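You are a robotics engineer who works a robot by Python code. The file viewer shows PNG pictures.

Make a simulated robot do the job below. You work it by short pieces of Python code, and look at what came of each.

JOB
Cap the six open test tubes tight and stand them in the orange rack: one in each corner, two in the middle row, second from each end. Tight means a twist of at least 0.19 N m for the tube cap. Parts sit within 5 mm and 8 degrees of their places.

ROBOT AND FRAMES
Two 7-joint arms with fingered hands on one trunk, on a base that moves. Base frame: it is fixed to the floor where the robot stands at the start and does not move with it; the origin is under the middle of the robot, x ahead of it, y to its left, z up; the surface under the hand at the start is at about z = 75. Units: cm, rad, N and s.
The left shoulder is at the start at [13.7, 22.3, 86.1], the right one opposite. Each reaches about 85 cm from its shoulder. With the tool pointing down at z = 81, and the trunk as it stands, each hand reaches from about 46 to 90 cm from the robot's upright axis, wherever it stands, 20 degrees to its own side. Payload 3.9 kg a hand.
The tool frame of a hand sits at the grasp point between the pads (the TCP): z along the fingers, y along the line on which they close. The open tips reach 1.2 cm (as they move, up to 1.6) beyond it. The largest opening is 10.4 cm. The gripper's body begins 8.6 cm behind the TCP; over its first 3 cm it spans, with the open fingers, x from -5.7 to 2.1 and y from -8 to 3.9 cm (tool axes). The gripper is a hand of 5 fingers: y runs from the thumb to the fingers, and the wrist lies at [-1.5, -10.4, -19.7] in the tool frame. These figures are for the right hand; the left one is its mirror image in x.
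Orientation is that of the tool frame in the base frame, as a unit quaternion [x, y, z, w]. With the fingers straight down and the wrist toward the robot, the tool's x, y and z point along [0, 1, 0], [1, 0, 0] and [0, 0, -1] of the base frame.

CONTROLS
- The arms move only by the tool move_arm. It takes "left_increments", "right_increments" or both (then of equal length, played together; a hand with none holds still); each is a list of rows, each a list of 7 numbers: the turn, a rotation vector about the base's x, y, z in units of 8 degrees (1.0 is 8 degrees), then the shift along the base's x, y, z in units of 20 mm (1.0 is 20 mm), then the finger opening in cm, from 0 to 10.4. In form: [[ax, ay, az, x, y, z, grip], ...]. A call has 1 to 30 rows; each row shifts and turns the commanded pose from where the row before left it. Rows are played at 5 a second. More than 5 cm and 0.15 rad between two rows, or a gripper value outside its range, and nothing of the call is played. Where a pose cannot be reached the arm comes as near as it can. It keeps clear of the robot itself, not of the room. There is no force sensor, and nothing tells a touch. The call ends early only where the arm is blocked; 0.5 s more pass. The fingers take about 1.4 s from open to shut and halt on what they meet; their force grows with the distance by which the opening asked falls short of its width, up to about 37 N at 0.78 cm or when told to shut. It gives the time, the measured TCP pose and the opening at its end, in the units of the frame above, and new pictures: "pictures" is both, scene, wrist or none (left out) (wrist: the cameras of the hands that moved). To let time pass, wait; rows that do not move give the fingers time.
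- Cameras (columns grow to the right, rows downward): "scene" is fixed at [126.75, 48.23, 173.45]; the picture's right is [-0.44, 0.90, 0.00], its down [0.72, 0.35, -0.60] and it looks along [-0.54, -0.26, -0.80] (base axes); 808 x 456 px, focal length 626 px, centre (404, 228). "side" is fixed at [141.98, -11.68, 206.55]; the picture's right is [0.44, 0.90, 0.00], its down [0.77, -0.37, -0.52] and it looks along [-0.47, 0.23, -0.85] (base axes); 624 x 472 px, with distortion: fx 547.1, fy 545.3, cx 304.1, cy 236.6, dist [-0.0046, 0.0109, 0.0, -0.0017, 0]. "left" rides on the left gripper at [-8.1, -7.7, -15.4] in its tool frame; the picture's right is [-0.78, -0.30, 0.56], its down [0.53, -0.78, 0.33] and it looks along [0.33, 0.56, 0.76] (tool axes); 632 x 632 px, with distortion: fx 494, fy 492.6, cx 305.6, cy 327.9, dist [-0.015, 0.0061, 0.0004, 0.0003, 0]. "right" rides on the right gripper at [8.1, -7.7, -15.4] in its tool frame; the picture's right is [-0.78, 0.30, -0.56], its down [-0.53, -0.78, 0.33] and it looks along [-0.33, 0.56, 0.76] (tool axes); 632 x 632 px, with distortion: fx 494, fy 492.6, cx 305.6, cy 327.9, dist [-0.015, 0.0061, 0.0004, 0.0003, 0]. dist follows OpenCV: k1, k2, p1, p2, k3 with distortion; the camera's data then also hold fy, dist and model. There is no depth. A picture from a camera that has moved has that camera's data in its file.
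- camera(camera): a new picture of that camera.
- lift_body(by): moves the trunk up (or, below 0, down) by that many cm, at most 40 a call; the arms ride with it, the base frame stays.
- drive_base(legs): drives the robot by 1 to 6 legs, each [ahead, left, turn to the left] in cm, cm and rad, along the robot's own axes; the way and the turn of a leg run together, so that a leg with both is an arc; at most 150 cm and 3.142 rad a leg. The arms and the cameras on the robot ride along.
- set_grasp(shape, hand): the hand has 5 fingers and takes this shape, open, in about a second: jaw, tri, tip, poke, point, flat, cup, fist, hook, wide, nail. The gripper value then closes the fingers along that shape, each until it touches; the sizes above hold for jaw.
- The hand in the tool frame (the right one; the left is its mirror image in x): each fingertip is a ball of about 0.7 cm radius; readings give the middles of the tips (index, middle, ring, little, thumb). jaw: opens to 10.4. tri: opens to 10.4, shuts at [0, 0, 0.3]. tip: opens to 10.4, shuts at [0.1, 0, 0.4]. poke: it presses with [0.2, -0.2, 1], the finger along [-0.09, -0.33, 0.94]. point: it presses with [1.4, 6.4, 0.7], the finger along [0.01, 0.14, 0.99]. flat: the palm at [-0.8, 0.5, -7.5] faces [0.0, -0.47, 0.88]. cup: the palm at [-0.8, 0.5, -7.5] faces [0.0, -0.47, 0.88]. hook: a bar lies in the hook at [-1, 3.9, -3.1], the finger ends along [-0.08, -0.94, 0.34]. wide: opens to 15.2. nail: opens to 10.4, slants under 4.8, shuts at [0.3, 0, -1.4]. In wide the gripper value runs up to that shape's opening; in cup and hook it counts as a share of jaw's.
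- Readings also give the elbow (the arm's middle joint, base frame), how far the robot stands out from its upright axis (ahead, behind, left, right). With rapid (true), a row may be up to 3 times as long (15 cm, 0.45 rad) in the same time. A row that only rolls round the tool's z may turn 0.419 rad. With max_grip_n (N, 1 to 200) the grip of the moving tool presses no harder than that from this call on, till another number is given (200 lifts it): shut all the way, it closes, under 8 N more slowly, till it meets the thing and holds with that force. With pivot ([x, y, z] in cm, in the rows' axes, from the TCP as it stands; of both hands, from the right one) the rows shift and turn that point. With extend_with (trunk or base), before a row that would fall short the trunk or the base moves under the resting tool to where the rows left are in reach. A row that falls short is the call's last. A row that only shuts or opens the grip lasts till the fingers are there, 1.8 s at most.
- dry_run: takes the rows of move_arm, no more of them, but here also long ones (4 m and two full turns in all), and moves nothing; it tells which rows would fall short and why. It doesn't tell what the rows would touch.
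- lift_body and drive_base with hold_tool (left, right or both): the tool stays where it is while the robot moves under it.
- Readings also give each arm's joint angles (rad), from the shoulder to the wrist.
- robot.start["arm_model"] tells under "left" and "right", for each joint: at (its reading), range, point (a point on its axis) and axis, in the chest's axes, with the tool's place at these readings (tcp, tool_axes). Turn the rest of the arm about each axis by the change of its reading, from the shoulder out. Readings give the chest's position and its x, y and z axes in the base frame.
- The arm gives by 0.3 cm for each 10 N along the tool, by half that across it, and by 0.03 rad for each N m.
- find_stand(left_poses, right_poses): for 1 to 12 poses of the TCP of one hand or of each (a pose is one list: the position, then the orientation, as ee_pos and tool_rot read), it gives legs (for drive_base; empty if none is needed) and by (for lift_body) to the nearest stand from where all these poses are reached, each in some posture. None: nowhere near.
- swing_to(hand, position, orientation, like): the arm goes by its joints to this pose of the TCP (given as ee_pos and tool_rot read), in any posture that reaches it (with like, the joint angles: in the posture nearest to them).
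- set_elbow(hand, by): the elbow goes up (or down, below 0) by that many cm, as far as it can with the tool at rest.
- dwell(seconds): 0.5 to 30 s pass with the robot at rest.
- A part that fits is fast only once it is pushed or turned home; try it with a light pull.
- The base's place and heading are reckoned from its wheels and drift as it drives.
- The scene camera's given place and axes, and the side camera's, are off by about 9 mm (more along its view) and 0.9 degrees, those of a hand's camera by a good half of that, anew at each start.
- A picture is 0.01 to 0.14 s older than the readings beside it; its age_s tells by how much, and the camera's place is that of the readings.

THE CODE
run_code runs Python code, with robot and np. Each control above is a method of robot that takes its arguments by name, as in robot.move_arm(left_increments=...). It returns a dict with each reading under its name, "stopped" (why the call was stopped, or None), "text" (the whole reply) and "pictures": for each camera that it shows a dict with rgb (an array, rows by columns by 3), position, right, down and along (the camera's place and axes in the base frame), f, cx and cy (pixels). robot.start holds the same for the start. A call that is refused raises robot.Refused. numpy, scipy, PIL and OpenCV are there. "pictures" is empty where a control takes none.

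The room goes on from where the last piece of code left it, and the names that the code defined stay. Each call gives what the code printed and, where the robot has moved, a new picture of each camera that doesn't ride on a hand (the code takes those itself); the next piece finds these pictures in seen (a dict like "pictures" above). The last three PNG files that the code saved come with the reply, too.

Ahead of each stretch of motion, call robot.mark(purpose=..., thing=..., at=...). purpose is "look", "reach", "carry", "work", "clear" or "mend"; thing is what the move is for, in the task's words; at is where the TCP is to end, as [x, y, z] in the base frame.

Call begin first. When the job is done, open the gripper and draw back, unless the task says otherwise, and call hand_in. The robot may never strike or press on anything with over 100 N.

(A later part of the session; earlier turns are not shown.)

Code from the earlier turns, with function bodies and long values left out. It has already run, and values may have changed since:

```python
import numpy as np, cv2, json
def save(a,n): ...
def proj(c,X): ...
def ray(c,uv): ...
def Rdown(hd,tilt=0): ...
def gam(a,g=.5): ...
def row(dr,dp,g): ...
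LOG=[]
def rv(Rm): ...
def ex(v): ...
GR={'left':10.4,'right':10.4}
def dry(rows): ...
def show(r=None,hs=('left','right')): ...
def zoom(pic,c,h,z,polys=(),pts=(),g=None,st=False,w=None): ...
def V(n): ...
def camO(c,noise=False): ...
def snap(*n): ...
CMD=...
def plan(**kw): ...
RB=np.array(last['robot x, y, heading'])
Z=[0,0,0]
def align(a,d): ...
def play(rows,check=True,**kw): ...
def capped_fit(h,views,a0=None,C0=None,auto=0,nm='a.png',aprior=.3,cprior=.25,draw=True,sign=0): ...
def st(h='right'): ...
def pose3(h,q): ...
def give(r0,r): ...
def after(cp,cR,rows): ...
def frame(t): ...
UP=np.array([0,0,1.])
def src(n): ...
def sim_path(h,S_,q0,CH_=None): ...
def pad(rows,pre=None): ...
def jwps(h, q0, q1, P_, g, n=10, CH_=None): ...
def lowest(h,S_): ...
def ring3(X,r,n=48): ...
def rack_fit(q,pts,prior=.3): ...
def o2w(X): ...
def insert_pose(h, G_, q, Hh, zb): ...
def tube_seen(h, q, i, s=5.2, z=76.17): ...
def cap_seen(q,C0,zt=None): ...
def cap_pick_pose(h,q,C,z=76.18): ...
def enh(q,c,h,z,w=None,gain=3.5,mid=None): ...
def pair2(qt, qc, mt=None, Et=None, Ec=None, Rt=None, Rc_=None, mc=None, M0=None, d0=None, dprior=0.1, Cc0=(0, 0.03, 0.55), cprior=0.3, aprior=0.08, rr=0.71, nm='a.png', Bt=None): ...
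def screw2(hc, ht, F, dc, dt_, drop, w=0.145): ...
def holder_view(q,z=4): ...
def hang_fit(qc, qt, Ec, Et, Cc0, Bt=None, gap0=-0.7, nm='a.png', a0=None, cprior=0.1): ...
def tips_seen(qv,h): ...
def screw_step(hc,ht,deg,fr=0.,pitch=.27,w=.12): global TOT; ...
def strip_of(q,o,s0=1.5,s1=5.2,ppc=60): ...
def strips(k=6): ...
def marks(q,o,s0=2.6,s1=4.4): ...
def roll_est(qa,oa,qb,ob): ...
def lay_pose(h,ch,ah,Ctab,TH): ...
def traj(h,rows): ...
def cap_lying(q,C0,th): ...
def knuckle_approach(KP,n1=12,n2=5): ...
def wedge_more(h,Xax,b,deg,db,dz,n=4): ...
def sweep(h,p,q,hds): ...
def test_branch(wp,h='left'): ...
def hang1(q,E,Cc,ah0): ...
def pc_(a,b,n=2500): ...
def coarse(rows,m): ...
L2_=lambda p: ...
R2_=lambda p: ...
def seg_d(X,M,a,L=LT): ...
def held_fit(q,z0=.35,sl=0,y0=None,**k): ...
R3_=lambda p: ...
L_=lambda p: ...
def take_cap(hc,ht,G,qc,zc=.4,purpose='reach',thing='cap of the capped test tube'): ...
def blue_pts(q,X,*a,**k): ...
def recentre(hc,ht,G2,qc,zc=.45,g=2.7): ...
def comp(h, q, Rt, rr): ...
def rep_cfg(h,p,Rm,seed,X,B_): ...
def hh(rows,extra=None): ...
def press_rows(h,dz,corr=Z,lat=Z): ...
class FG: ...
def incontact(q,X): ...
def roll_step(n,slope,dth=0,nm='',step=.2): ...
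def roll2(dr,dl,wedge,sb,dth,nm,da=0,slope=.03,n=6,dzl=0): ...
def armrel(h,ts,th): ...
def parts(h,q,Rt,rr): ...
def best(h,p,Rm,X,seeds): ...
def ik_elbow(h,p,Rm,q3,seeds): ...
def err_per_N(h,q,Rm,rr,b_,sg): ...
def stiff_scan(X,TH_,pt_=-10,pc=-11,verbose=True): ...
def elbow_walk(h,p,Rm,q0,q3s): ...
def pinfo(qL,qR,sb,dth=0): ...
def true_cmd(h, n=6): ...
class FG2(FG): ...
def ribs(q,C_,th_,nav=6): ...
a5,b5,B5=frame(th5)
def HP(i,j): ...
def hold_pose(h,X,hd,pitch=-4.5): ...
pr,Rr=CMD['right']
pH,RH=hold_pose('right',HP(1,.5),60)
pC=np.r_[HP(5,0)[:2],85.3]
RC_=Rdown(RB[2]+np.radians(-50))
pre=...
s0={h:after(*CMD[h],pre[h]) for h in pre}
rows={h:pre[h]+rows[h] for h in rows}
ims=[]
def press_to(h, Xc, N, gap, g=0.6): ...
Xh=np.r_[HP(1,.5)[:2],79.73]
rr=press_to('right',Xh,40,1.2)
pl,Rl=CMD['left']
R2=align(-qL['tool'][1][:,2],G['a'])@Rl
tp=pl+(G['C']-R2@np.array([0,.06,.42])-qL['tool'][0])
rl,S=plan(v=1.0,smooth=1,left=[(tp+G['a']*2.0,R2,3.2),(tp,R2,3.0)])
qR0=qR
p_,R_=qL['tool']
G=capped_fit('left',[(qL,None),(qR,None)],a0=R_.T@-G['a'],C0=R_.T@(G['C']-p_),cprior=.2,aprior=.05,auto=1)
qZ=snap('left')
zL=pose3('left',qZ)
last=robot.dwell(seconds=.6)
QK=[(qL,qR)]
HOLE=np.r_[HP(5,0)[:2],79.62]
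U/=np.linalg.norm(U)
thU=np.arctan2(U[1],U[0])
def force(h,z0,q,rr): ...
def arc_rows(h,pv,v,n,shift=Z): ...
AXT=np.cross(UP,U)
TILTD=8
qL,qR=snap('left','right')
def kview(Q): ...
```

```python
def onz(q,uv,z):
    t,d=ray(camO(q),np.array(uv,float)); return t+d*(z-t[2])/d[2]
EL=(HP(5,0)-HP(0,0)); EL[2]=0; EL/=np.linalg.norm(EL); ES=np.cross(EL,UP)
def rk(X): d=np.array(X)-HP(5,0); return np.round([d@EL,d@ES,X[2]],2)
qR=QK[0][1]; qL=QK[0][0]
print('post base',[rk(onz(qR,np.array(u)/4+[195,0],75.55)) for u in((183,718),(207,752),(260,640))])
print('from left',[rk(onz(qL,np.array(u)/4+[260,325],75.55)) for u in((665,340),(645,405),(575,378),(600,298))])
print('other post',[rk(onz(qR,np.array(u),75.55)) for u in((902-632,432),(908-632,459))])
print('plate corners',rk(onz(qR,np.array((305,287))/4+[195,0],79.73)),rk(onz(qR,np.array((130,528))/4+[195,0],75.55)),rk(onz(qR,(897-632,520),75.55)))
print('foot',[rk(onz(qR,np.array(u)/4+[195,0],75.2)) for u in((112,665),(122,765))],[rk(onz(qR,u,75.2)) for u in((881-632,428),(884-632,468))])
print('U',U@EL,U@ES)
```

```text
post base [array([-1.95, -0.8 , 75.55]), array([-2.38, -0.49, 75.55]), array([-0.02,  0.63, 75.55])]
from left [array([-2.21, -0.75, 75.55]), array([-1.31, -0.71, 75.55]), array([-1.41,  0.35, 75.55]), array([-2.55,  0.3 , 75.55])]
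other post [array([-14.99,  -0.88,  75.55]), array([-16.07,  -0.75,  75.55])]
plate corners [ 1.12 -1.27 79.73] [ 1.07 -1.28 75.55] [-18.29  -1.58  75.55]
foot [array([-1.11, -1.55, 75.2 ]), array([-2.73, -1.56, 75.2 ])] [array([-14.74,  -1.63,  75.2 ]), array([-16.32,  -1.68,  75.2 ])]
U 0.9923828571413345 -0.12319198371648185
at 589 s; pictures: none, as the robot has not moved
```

```python
play(arc_rows('left',HOLE,AXT*np.radians(7),3),free=False); st('left'); TILTD+=7
qL,qR=snap('left','right'); QK.append((qL,qR)); force('left',zL,qL,np.array([0,0,.4])); kview(QK[-2:])
```

```text
left err [-0.19 -0.04  0.2 ] [-0.    0.01 -0.01]
   left w 0.87 I [-1.13, 1.14, 0.41] M [0.93, 1.15, 0.42] T [0.06, -1.19, 0.2]
  force (along pull, across, up) [-0.1 -2.5  1.8] give mm [-0.4 -0.4  0.7] mrad [ 2.8  0.3 -1.6]
at 591 s; pictures: scene, side, a.png, b.png
```

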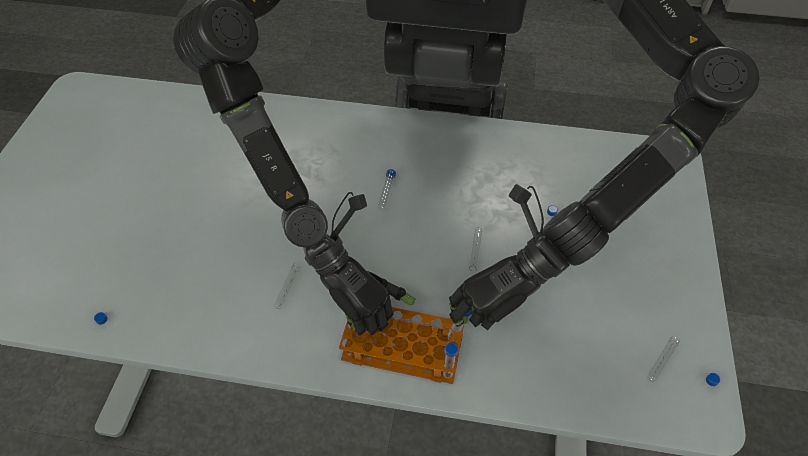

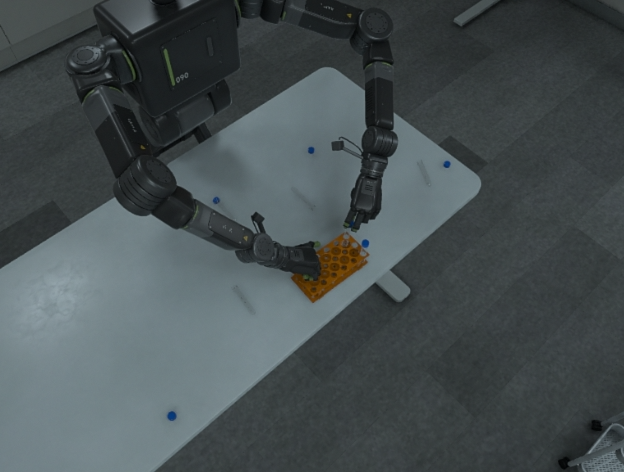

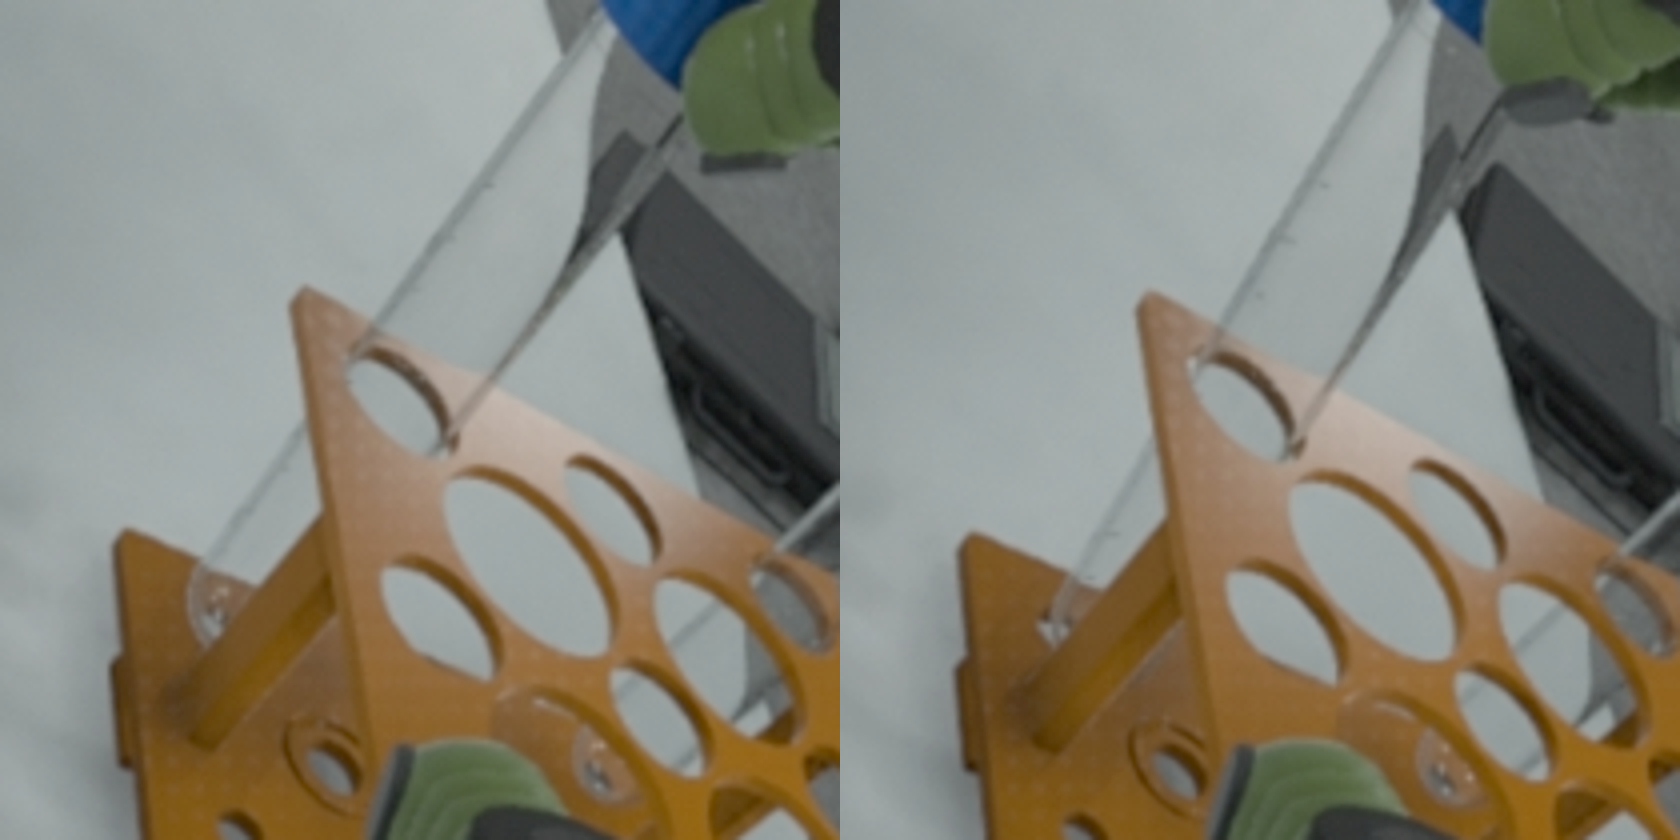

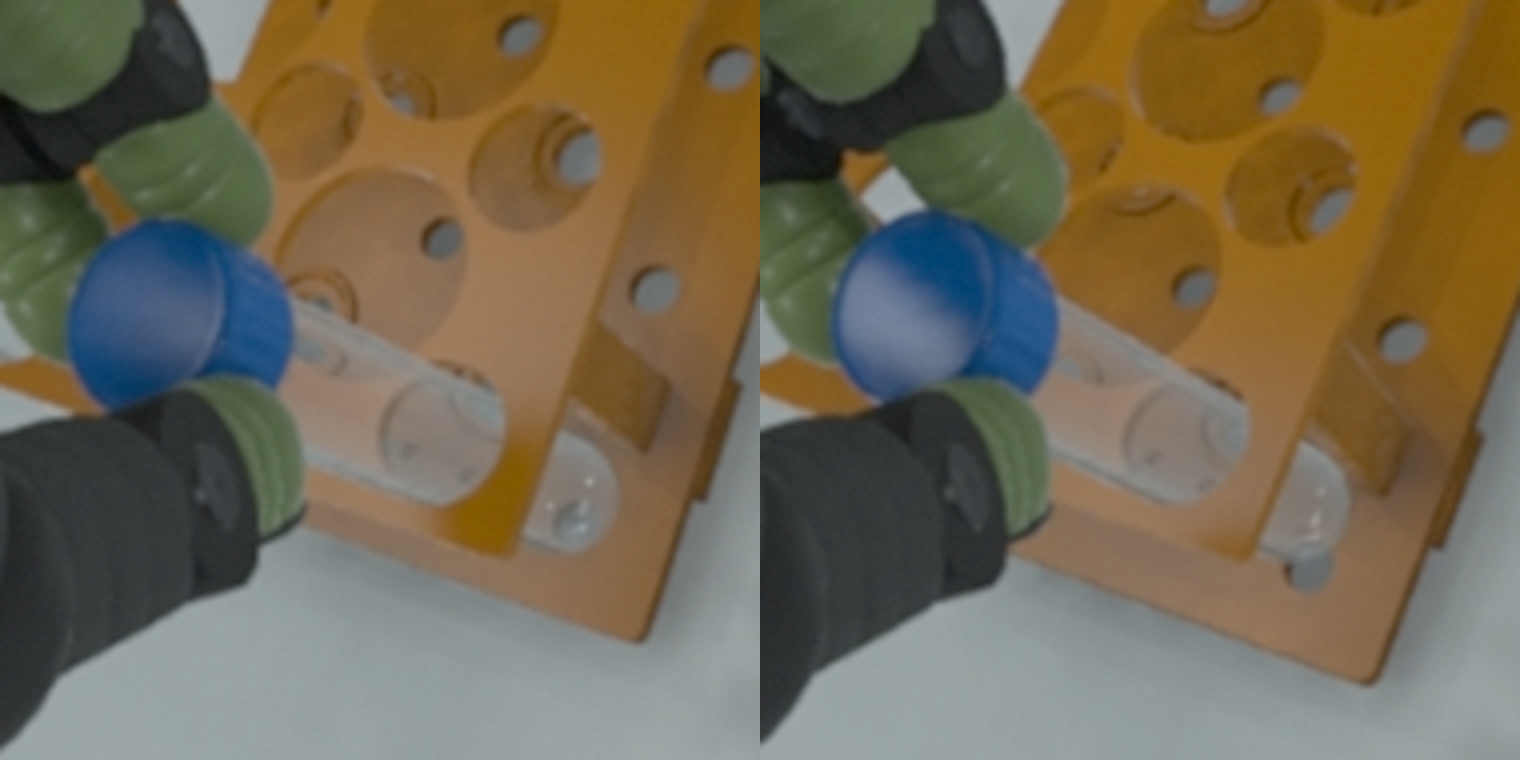

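```python
def kpose(base,tilt,lift,twist,U_,hole_,extra=0.):
    # hand pose for a tube that is drawn up by lift, twisted clockwise and tilted about the hole
    p0,R0=base; Rt_=ex(np.cross(UP,U_)*np.radians(tilt)); ax0=np.r_[hole_[:2],p0[2]]
    Rz=ex(-UP*np.radians(twist)); p=ax0+Rz@(p0-ax0)+UP*lift
    return hole_+Rt_@(p-hole_)+Rt_@U_*extra,Rt_@Rz@R0
def kmove(h,states,**kw):
    rows=[]; p,Rm=CMD[h]
    for s_ in states:
        p2,R2=kpose(KB,*s_[:3],U,HOLE,*s_[3:]); rows.append(row(rv(R2@Rm.T),p2-p,0)); p,Rm=p2,R2
    return {h:rows}
Rb_=ex(-AXT*np.radians(TILTD)); KB=(HOLE+Rb_@(CMD['left'][0]-HOLE),Rb_@CMD['left'][1]); print(KB[0]-HOLE,KB[1][:,2])
st_=[(12,.4,0),(11,1.1,0),(12,1.9,0),(15,2.35,0),(19,2.4,0),(22,2.4,0)]
rows=kmove('left',st_); print(dry(kmove('left',st_+[(28,2.4,0),(35,2.4,0)]+[(35,2.4,t) for t in range(8,90,8)])))
play(rows,free=False,max_grip_n=30); st('left'); KS=st_[-1]
qL,qR=snap('left','right'); QK.append((qL,qR)); force('left',zL,qL,np.array([0,0,.4]))
def kview(Q):
    save(np.hstack([zoom(q[1],(290,85),85,5,g=.7) for q in Q]),'a.png'); save(np.hstack([zoom(q[0],(355,420),95,4,g=.7) for q in Q]),'b.png')
kview(QK[-2:])
```

```text
[ 0.01 -0.05  5.6 ] [ 0.    0.01 -1.  ]
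left hand would fall short: row 19 (row 19: the arm is stretched; short by 0.1 cm and 0.105 rad; the last pose is in reach with the trunk moved by -15.0 cm; with extend_with the robot looks for a place from which the rows are in reach)
   left err [-0.09 -0.01 -0.09] [-0.    0.01 -0.  ]
   left w 0.75 I [-1.26, 1.73, 0.54] M [0.96, 0.47, 0.13] T [0.14, -0.62, 0.05]
  force (along pull, across, up) [-0.5  2.  -3.3] give mm [ 0.1  0.4 -1.5] mrad [ 2.8 -3.4  1.1]
at 593 s; pictures: scene, side, a.png, b.png
```

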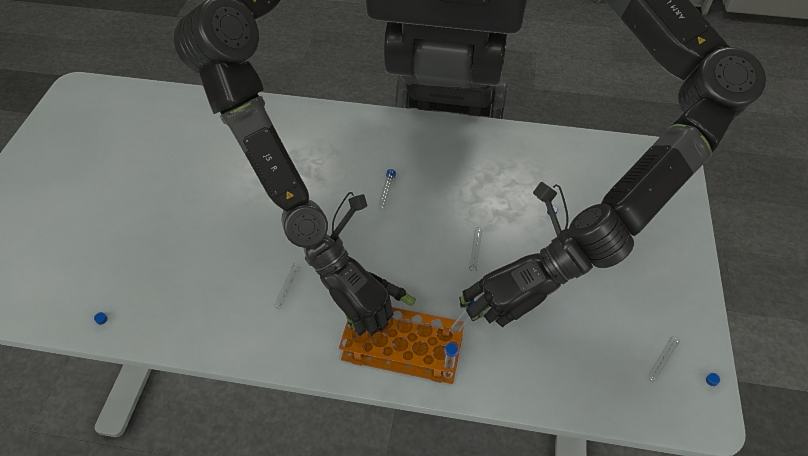

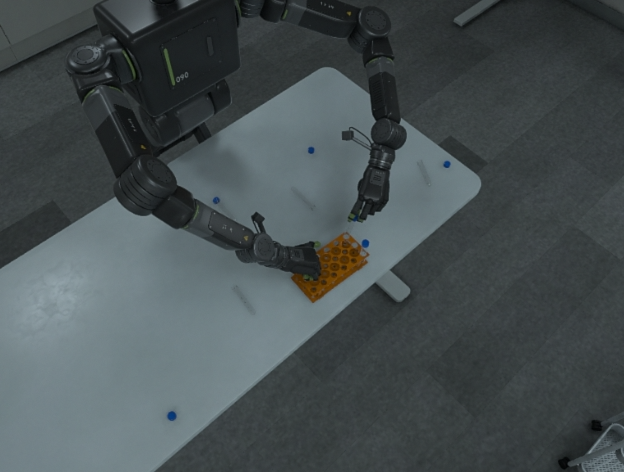

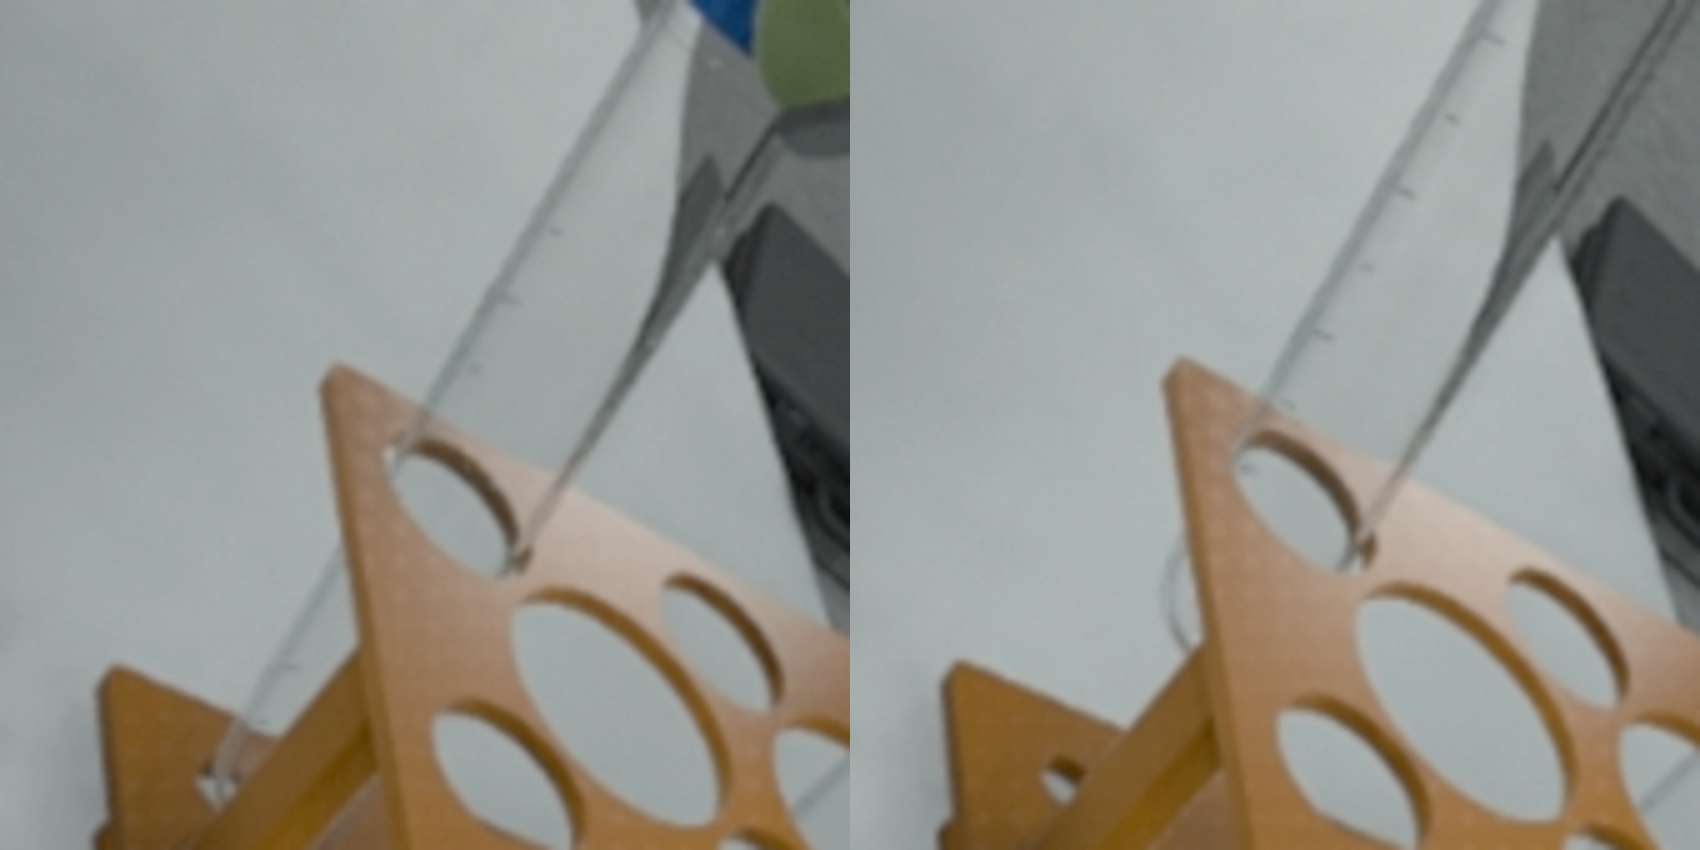

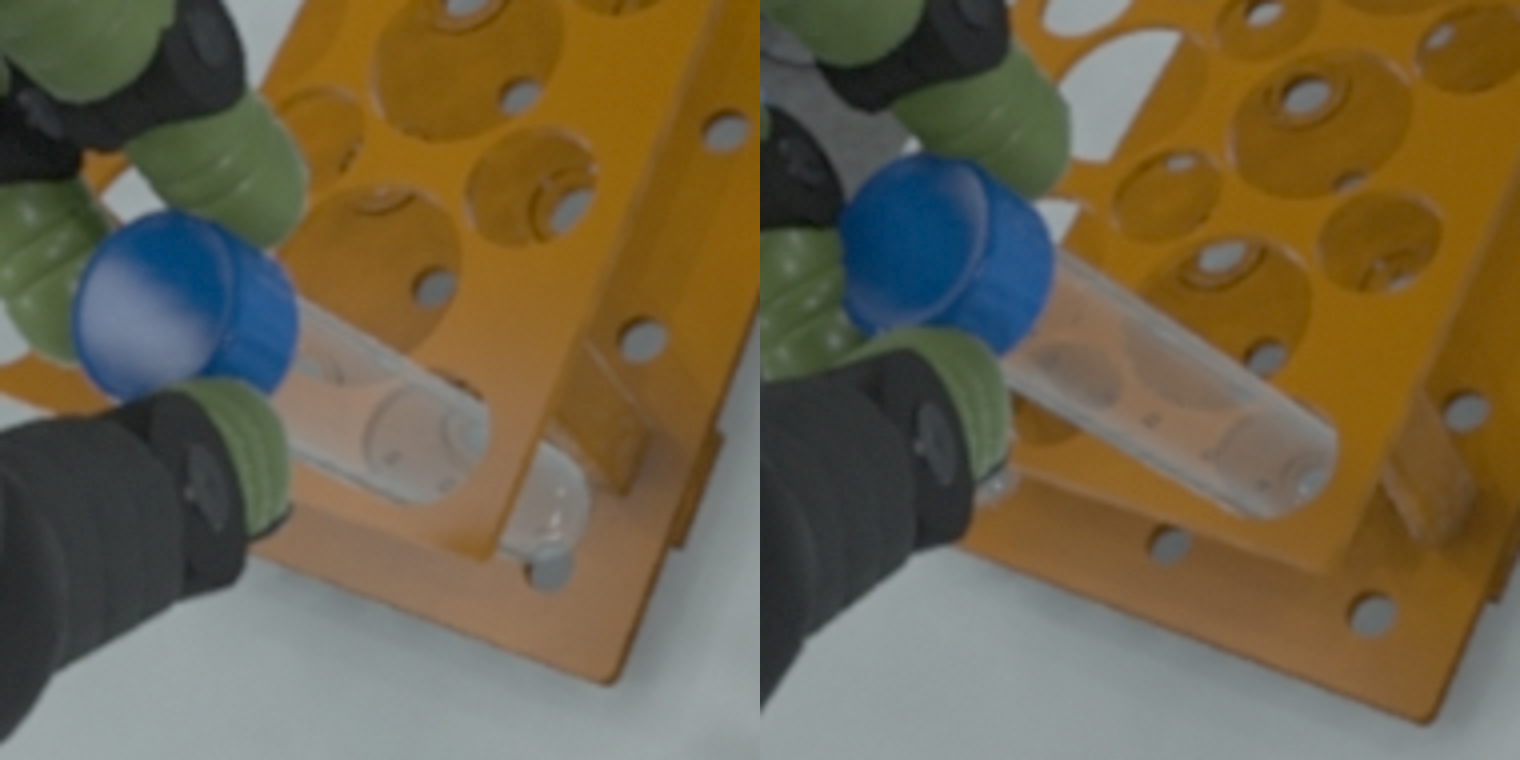

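```python
robot.mark(purpose='mend',thing='test tube (stand it back in the near left corner)',at=[float(v) for v in KB[0]])
play(kmove('left',[(18,2.4,0),(13,2.3,0),(8,2.0,0),(4,1.5,0),(1,1.0,0),(0,.7,0)]),free=False,max_grip_n=14); st('left')
qL,qR=snap('left','right'); QK.append((qL,qR)); kview(QK[-2:])
p_,R_=qL['tool']; G=capped_fit('left',[(qL,None),(qR,None)],a0=[0,0,1],C0=[-.1,.2,.4],cprior=.3,aprior=.08,auto=2,nm='c.png')
for i in range(38,64):
    r=LOG[i]; L=np.array(r['left_fingertips']); print(i,r['right_grip_width'],'L x',L[[0,1,4],0].tolist(),'y',L[[0,1,4],1].tolist())
```

```text
left err [-0.07  0.06 -0.11] [-0.01  0.01  0.  ]
   left w 0.82 I [-1.2, 1.96, 0.54] M [1.06, 0.41, 0.03] T [0.41, -0.52, 0.08]
cap in hand [-0.39  0.83  0.45] axis in hand [ 0.08 -0.09  0.99] sd [0.04 0.05 0.09 0.   0.  ] 
  C [78.78 33.41 85.5 ] a [ 0.04 -0.12  0.99] (7.5 deg off vertical) bottom [78.39 34.58 76.18] off [-0.01  0.02 -0.04  0.05 -0.15] cost 24.7/126
38 0.71 L x [-0.95, 0.94, -0.08] y [1.29, 1.2, -1.38]
39 4.03 L x [-0.89, 0.94, -0.08] y [1.15, 1.2, -1.38]
40 4.0 L x [-0.89, 0.94, -0.08] y [1.15, 1.2, -1.38]
41 2.27 L x [-0.89, 0.94, -0.08] y [1.15, 1.2, -1.38]
42 2.14 L x [-0.89, 0.94, -0.08] y [1.15, 1.2, -1.38]
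43 0.79 L x [-0.89, 0.94, -0.08] y [1.15, 1.2, -1.38]
44 0.2 L x [-0.86, 0.94, -0.08] y [1.34, 1.2, -1.38]
45 0.05 L x [-0.86, 0.91, 0.02] y [1.34, 1.27, -1.31]
46 0.0 L x [-0.86, 0.91, 0.0] y [1.34, 1.27, -1.5]
47 0.0 L x [-0.85, 0.89, 0.0] y [1.28, 1.17, -1.5]
48 0.0 L x [-0.85, 0.89, -0.11] y [1.28, 1.19, -1.45]
49 0.0 L x [-0.78, 0.89, 0.03] y [1.28, 1.19, -1.34]
50 0.0 L x [-0.78, 0.9, 0.03] y [1.28, 1.12, -1.34]
51 0.0 L x [-0.89, 0.9, -0.14] y [1.24, 1.12, -1.38]
52 0.0 L x [-0.89, 0.79, 0.02] y [1.24, 1.16, -1.35]
53 0.0 L x [-0.89, 0.79, 0.02] y [1.24, 1.07, -1.35]
54 0.0 L x [-0.89, 0.87, 0.04] y [1.24, 1.19, -1.49]
55 0.0 L x [-0.83, 0.79, 0.01] y [1.22, 1.26, -1.47]
56 0.0 L x [-0.9, 0.95, -0.03] y [1.29, 1.19, -1.28]
57 0.0 L x [-1.07, 0.91, -0.08] y [1.35, 1.19, -1.27]
58 0.0 L x [-1.07, 0.91, -0.08] y [1.35, 1.19, -1.27]
59 0.0 L x [-1.07, 0.91, -0.2] y [1.35, 1.19, -1.18]
60 0.0 L x [-1.11, 0.69, 0.03] y [1.49, 1.32, -1.1]
61 0.0 L x [-0.91, 0.91, 0.22] y [1.67, 1.21, -1.09]
62 0.0 L x [-0.58, 0.93, -0.09] y [1.78, 0.98, -1.03]
63 0.0 L x [-0.89, 0.88, -0.06] y [1.73, 0.91, -1.02]
at 595 s; pictures: scene, side, a.png, b.png, c.png
```

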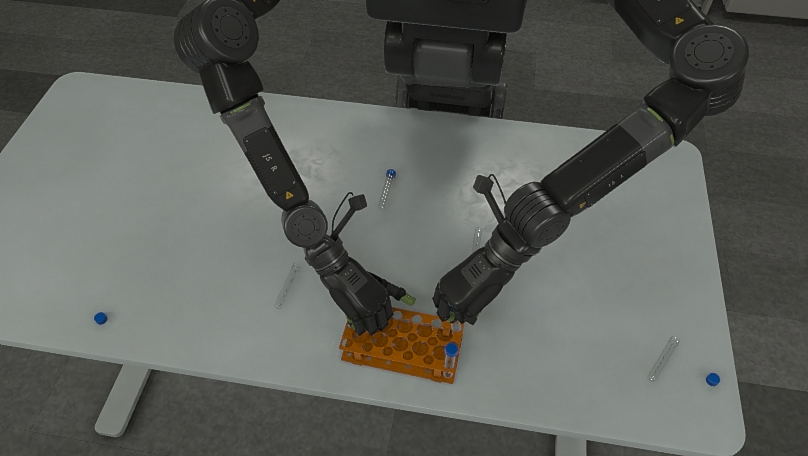

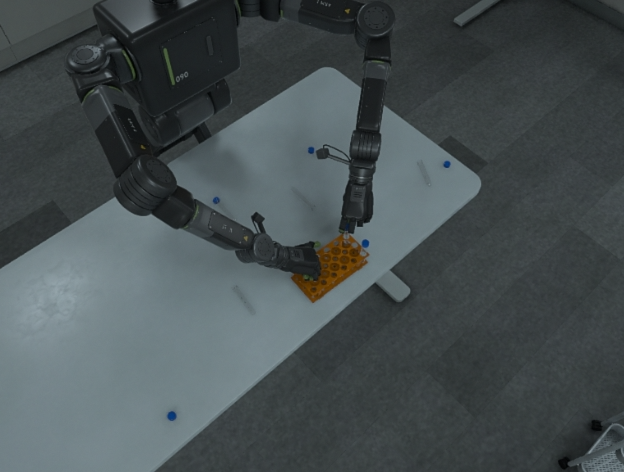

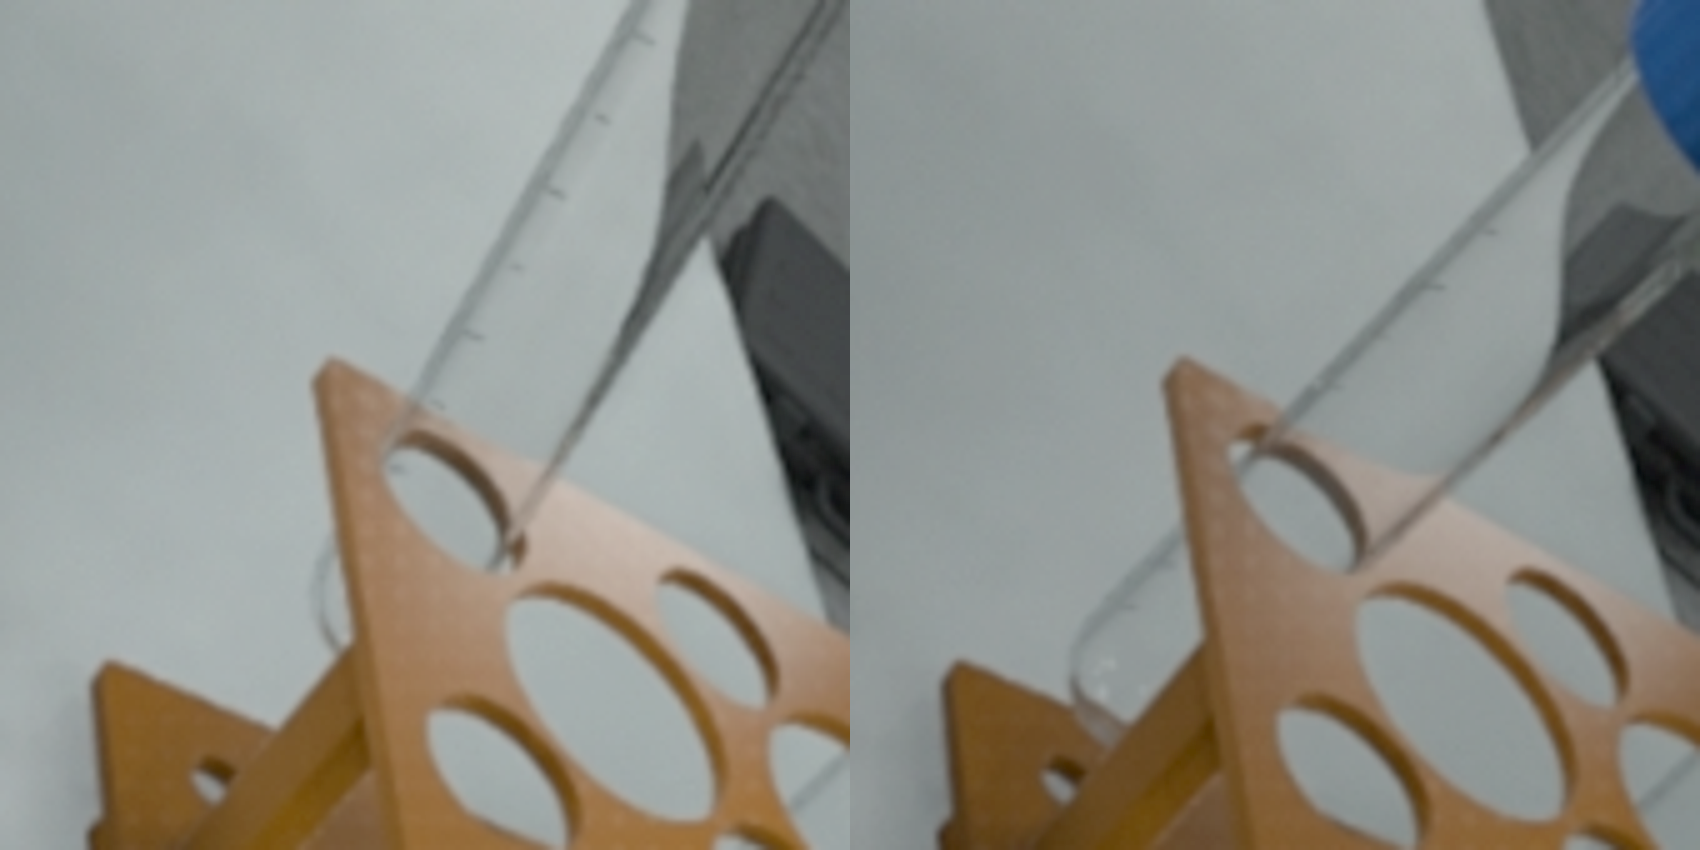

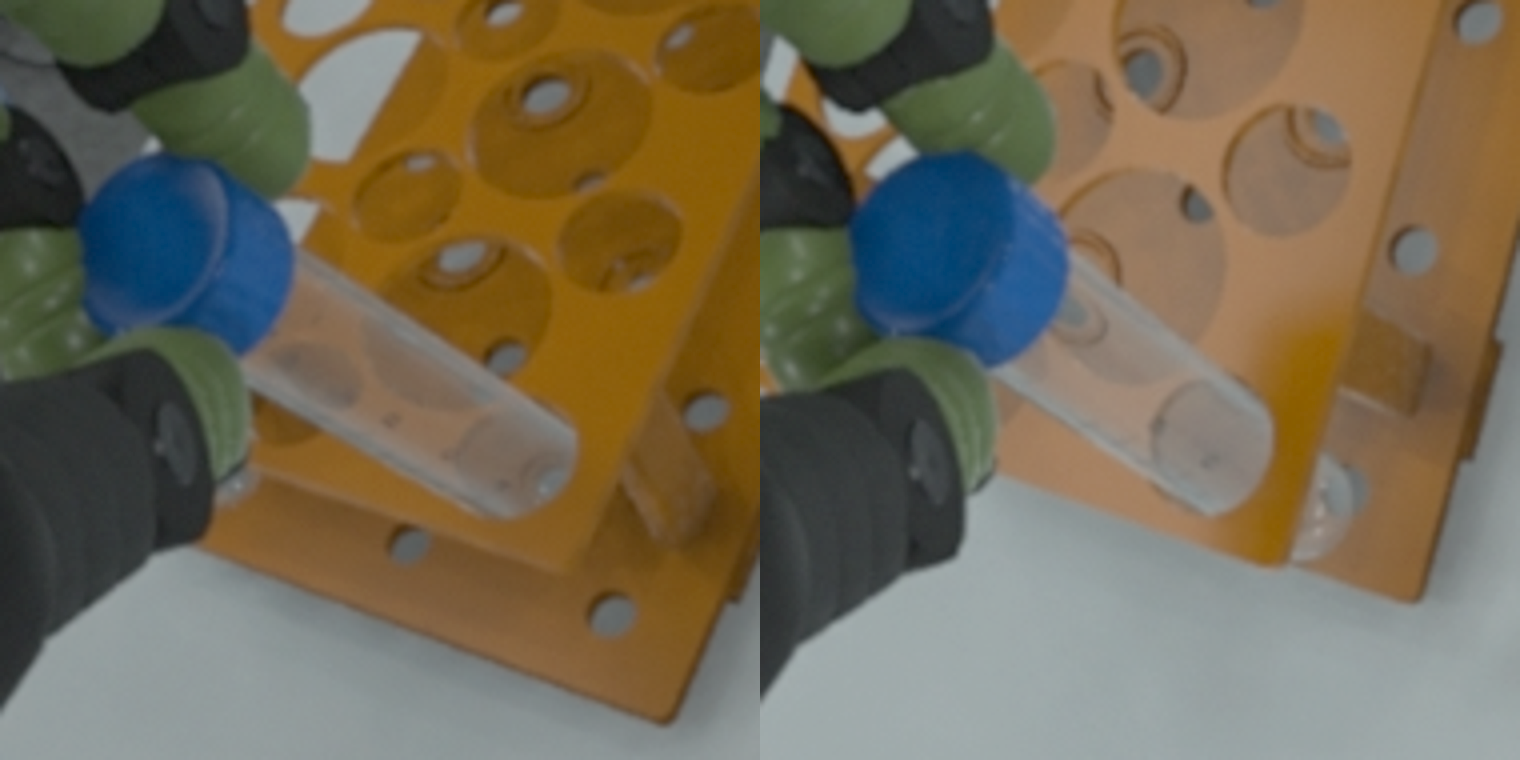

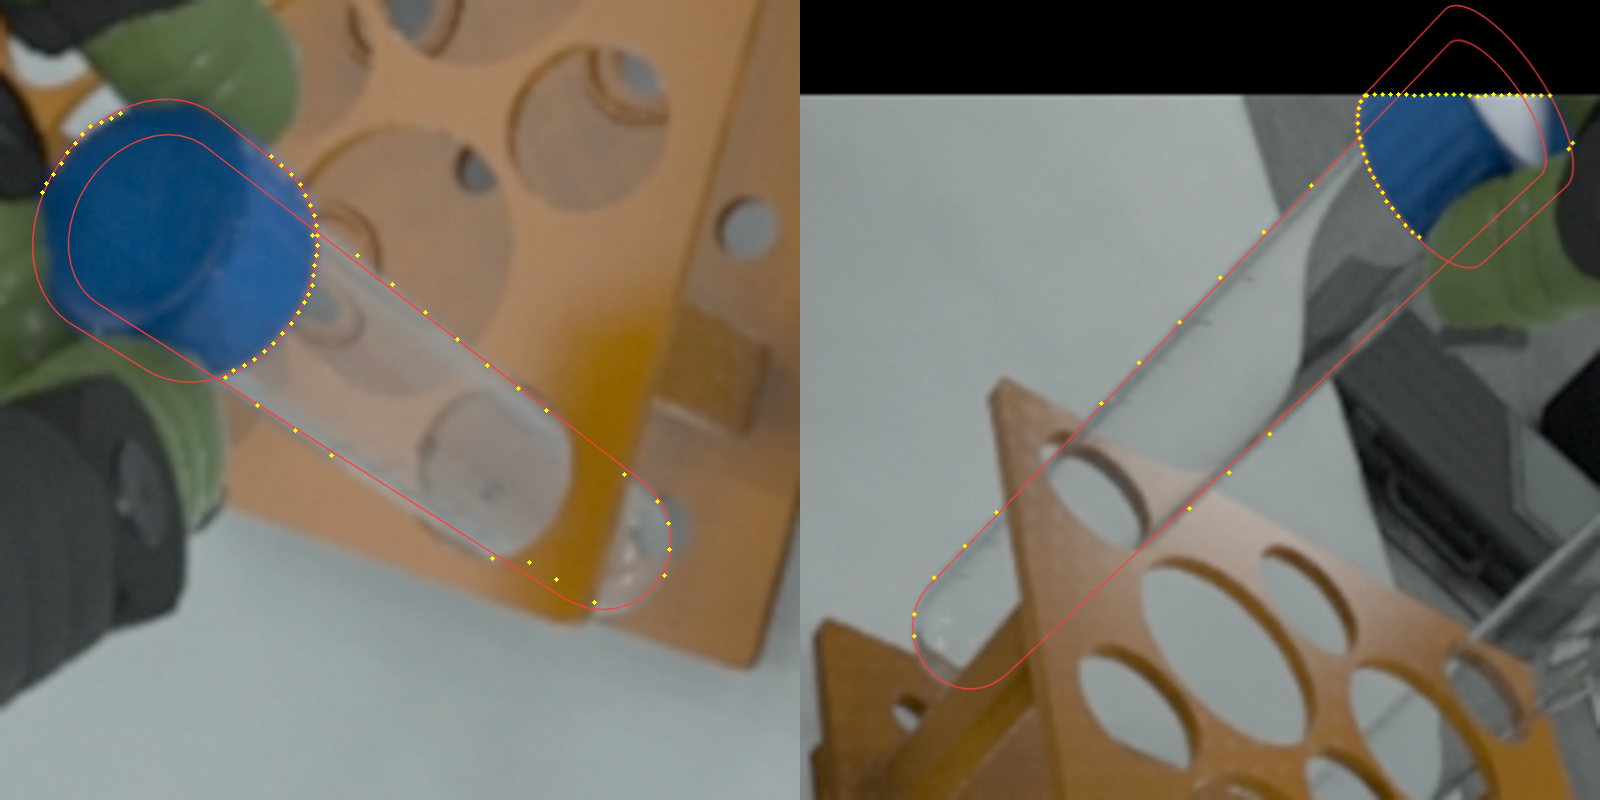

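```python
show()
print(CMD,GR)
qs,qd,qL,qR=snap('scene','side','left','right')
save(qs['rgb'],'s.png'); save(qL['rgb'],'l.png'); save(qR['rgb'],'r.png')
import linecache
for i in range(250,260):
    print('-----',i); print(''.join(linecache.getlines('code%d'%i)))
```

```text
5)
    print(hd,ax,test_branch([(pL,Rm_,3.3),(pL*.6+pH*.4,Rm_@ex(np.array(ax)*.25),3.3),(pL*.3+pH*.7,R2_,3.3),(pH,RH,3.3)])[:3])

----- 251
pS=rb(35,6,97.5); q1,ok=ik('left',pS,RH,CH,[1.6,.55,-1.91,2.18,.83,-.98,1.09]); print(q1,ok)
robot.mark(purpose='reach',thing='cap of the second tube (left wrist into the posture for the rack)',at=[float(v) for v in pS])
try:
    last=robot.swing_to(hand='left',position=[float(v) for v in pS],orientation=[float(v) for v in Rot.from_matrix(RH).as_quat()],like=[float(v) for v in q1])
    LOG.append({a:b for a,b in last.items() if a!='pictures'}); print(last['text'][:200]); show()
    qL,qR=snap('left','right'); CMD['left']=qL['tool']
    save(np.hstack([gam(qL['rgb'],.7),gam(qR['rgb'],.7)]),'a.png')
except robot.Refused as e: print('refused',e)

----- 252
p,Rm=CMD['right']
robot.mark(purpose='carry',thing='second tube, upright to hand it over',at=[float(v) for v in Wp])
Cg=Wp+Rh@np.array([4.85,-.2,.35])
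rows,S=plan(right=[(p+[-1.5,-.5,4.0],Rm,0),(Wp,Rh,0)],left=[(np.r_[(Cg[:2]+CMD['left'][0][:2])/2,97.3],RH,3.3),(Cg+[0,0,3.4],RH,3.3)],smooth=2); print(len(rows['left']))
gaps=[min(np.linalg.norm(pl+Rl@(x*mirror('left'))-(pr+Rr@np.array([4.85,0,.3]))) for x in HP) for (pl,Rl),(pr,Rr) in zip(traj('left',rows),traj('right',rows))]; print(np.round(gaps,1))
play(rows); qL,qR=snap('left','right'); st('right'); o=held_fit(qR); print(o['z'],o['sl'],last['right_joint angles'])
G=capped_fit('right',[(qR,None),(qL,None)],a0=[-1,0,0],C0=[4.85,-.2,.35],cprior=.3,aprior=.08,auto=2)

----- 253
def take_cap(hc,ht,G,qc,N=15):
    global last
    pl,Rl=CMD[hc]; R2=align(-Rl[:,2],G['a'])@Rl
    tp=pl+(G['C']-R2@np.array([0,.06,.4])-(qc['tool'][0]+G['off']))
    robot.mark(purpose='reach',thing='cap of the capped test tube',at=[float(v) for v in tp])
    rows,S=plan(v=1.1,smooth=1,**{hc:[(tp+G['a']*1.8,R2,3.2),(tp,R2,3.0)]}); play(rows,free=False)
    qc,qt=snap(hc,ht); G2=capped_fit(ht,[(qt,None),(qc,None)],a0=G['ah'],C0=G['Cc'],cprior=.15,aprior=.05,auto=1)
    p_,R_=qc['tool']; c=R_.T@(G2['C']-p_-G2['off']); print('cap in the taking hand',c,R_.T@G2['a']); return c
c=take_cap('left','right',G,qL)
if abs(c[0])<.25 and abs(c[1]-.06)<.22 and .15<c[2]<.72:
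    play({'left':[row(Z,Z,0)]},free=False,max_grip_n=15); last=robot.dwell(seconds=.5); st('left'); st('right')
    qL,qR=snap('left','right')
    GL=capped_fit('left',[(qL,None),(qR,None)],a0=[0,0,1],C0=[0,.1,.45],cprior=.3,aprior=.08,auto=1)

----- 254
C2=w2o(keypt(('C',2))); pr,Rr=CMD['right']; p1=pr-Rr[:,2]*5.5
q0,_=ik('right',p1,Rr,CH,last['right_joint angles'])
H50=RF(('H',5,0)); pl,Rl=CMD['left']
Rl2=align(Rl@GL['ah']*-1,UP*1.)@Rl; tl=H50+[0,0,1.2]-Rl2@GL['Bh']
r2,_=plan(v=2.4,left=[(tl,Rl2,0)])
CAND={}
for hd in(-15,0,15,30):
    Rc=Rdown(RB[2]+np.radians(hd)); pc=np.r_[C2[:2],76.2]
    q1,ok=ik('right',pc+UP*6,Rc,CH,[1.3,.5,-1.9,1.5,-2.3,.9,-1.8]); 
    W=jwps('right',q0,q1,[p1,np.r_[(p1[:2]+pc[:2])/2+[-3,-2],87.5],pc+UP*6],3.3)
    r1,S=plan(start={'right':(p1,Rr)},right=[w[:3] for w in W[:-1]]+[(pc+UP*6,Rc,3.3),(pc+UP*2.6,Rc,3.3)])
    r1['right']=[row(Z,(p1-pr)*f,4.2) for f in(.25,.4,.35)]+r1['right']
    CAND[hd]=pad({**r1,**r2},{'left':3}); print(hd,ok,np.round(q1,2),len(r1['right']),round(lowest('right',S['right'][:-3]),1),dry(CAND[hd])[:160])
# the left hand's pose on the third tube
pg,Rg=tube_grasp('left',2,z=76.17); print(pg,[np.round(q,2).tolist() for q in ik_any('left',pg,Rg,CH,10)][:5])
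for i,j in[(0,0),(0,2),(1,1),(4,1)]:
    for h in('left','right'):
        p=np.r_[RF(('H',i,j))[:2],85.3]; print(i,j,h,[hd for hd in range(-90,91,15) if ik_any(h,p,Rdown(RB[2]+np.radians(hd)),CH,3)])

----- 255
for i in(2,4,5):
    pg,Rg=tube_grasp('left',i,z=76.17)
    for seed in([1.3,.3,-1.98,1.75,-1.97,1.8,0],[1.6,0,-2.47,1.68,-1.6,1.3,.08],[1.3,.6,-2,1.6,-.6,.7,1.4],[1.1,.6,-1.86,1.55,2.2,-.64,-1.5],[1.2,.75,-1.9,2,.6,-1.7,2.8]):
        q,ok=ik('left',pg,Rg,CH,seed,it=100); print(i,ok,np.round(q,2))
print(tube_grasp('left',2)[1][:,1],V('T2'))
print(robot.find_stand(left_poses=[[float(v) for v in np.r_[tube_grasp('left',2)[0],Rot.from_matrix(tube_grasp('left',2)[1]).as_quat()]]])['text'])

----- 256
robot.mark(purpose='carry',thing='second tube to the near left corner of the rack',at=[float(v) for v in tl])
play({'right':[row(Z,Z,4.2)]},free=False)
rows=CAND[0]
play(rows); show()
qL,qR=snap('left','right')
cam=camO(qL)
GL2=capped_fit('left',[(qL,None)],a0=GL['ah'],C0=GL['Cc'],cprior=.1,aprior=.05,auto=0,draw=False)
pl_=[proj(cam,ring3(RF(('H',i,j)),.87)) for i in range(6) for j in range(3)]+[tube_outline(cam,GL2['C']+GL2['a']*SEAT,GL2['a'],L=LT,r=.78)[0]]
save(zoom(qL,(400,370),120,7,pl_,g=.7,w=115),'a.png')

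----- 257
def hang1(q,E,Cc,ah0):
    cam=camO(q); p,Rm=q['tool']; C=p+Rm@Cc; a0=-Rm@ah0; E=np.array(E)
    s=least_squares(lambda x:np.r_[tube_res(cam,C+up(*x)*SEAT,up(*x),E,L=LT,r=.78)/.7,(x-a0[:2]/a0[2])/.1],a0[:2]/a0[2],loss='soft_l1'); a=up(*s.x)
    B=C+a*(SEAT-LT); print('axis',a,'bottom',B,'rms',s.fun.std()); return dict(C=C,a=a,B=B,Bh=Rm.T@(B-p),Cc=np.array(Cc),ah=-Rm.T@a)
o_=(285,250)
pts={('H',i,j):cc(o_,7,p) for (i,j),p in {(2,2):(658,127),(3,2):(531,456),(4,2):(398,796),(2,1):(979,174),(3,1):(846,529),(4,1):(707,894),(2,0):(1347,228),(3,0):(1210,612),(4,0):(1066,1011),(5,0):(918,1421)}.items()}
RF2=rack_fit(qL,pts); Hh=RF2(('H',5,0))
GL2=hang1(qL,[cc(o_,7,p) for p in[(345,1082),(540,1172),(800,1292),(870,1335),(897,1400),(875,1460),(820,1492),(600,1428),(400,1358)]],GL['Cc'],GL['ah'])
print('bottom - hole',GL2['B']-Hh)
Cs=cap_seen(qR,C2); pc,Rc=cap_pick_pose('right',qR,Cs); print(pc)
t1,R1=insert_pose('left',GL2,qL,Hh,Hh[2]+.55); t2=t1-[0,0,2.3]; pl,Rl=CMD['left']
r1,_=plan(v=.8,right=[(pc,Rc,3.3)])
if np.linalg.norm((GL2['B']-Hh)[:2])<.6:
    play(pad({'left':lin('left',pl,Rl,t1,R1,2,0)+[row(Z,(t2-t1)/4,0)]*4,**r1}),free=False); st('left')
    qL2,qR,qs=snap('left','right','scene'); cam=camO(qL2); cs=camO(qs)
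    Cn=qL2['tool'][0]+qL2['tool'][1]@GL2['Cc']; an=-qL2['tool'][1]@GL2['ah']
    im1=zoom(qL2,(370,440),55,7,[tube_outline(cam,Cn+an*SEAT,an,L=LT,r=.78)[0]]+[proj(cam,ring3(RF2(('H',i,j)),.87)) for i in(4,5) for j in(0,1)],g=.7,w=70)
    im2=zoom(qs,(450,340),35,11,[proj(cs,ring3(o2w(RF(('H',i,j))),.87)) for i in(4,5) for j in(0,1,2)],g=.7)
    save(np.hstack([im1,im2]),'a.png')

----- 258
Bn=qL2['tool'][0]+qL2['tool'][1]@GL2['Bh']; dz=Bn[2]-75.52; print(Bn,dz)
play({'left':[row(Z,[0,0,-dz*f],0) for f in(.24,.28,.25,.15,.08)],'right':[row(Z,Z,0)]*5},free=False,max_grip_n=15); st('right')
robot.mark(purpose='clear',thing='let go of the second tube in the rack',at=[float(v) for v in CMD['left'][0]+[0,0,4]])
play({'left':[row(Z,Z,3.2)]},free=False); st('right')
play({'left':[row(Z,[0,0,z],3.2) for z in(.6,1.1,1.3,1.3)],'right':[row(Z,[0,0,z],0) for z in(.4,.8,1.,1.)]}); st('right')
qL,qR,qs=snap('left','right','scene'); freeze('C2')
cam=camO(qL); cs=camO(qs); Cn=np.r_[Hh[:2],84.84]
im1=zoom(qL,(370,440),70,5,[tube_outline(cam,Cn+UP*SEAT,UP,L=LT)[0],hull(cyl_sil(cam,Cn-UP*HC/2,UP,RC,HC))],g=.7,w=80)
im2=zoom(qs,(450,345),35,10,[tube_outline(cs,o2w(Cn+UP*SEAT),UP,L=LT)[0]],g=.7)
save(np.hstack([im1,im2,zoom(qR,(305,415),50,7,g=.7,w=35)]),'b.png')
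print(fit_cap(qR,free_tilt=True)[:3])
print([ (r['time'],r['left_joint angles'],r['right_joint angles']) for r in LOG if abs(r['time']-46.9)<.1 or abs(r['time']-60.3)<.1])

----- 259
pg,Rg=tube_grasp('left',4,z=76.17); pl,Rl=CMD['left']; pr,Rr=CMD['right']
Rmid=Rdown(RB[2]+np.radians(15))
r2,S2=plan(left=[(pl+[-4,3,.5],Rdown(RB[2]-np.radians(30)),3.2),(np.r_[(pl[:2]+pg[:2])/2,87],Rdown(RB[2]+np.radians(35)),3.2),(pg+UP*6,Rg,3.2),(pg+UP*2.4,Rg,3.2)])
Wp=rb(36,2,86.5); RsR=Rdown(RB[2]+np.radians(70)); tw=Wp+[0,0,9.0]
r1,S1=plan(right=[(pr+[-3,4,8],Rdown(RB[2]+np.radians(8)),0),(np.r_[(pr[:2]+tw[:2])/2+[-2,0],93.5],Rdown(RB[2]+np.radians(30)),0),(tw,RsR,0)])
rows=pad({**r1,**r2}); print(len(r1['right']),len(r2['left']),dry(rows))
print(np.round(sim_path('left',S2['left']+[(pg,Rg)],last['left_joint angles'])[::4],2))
at 595 s; pictures: s.png, l.png, r.png
```

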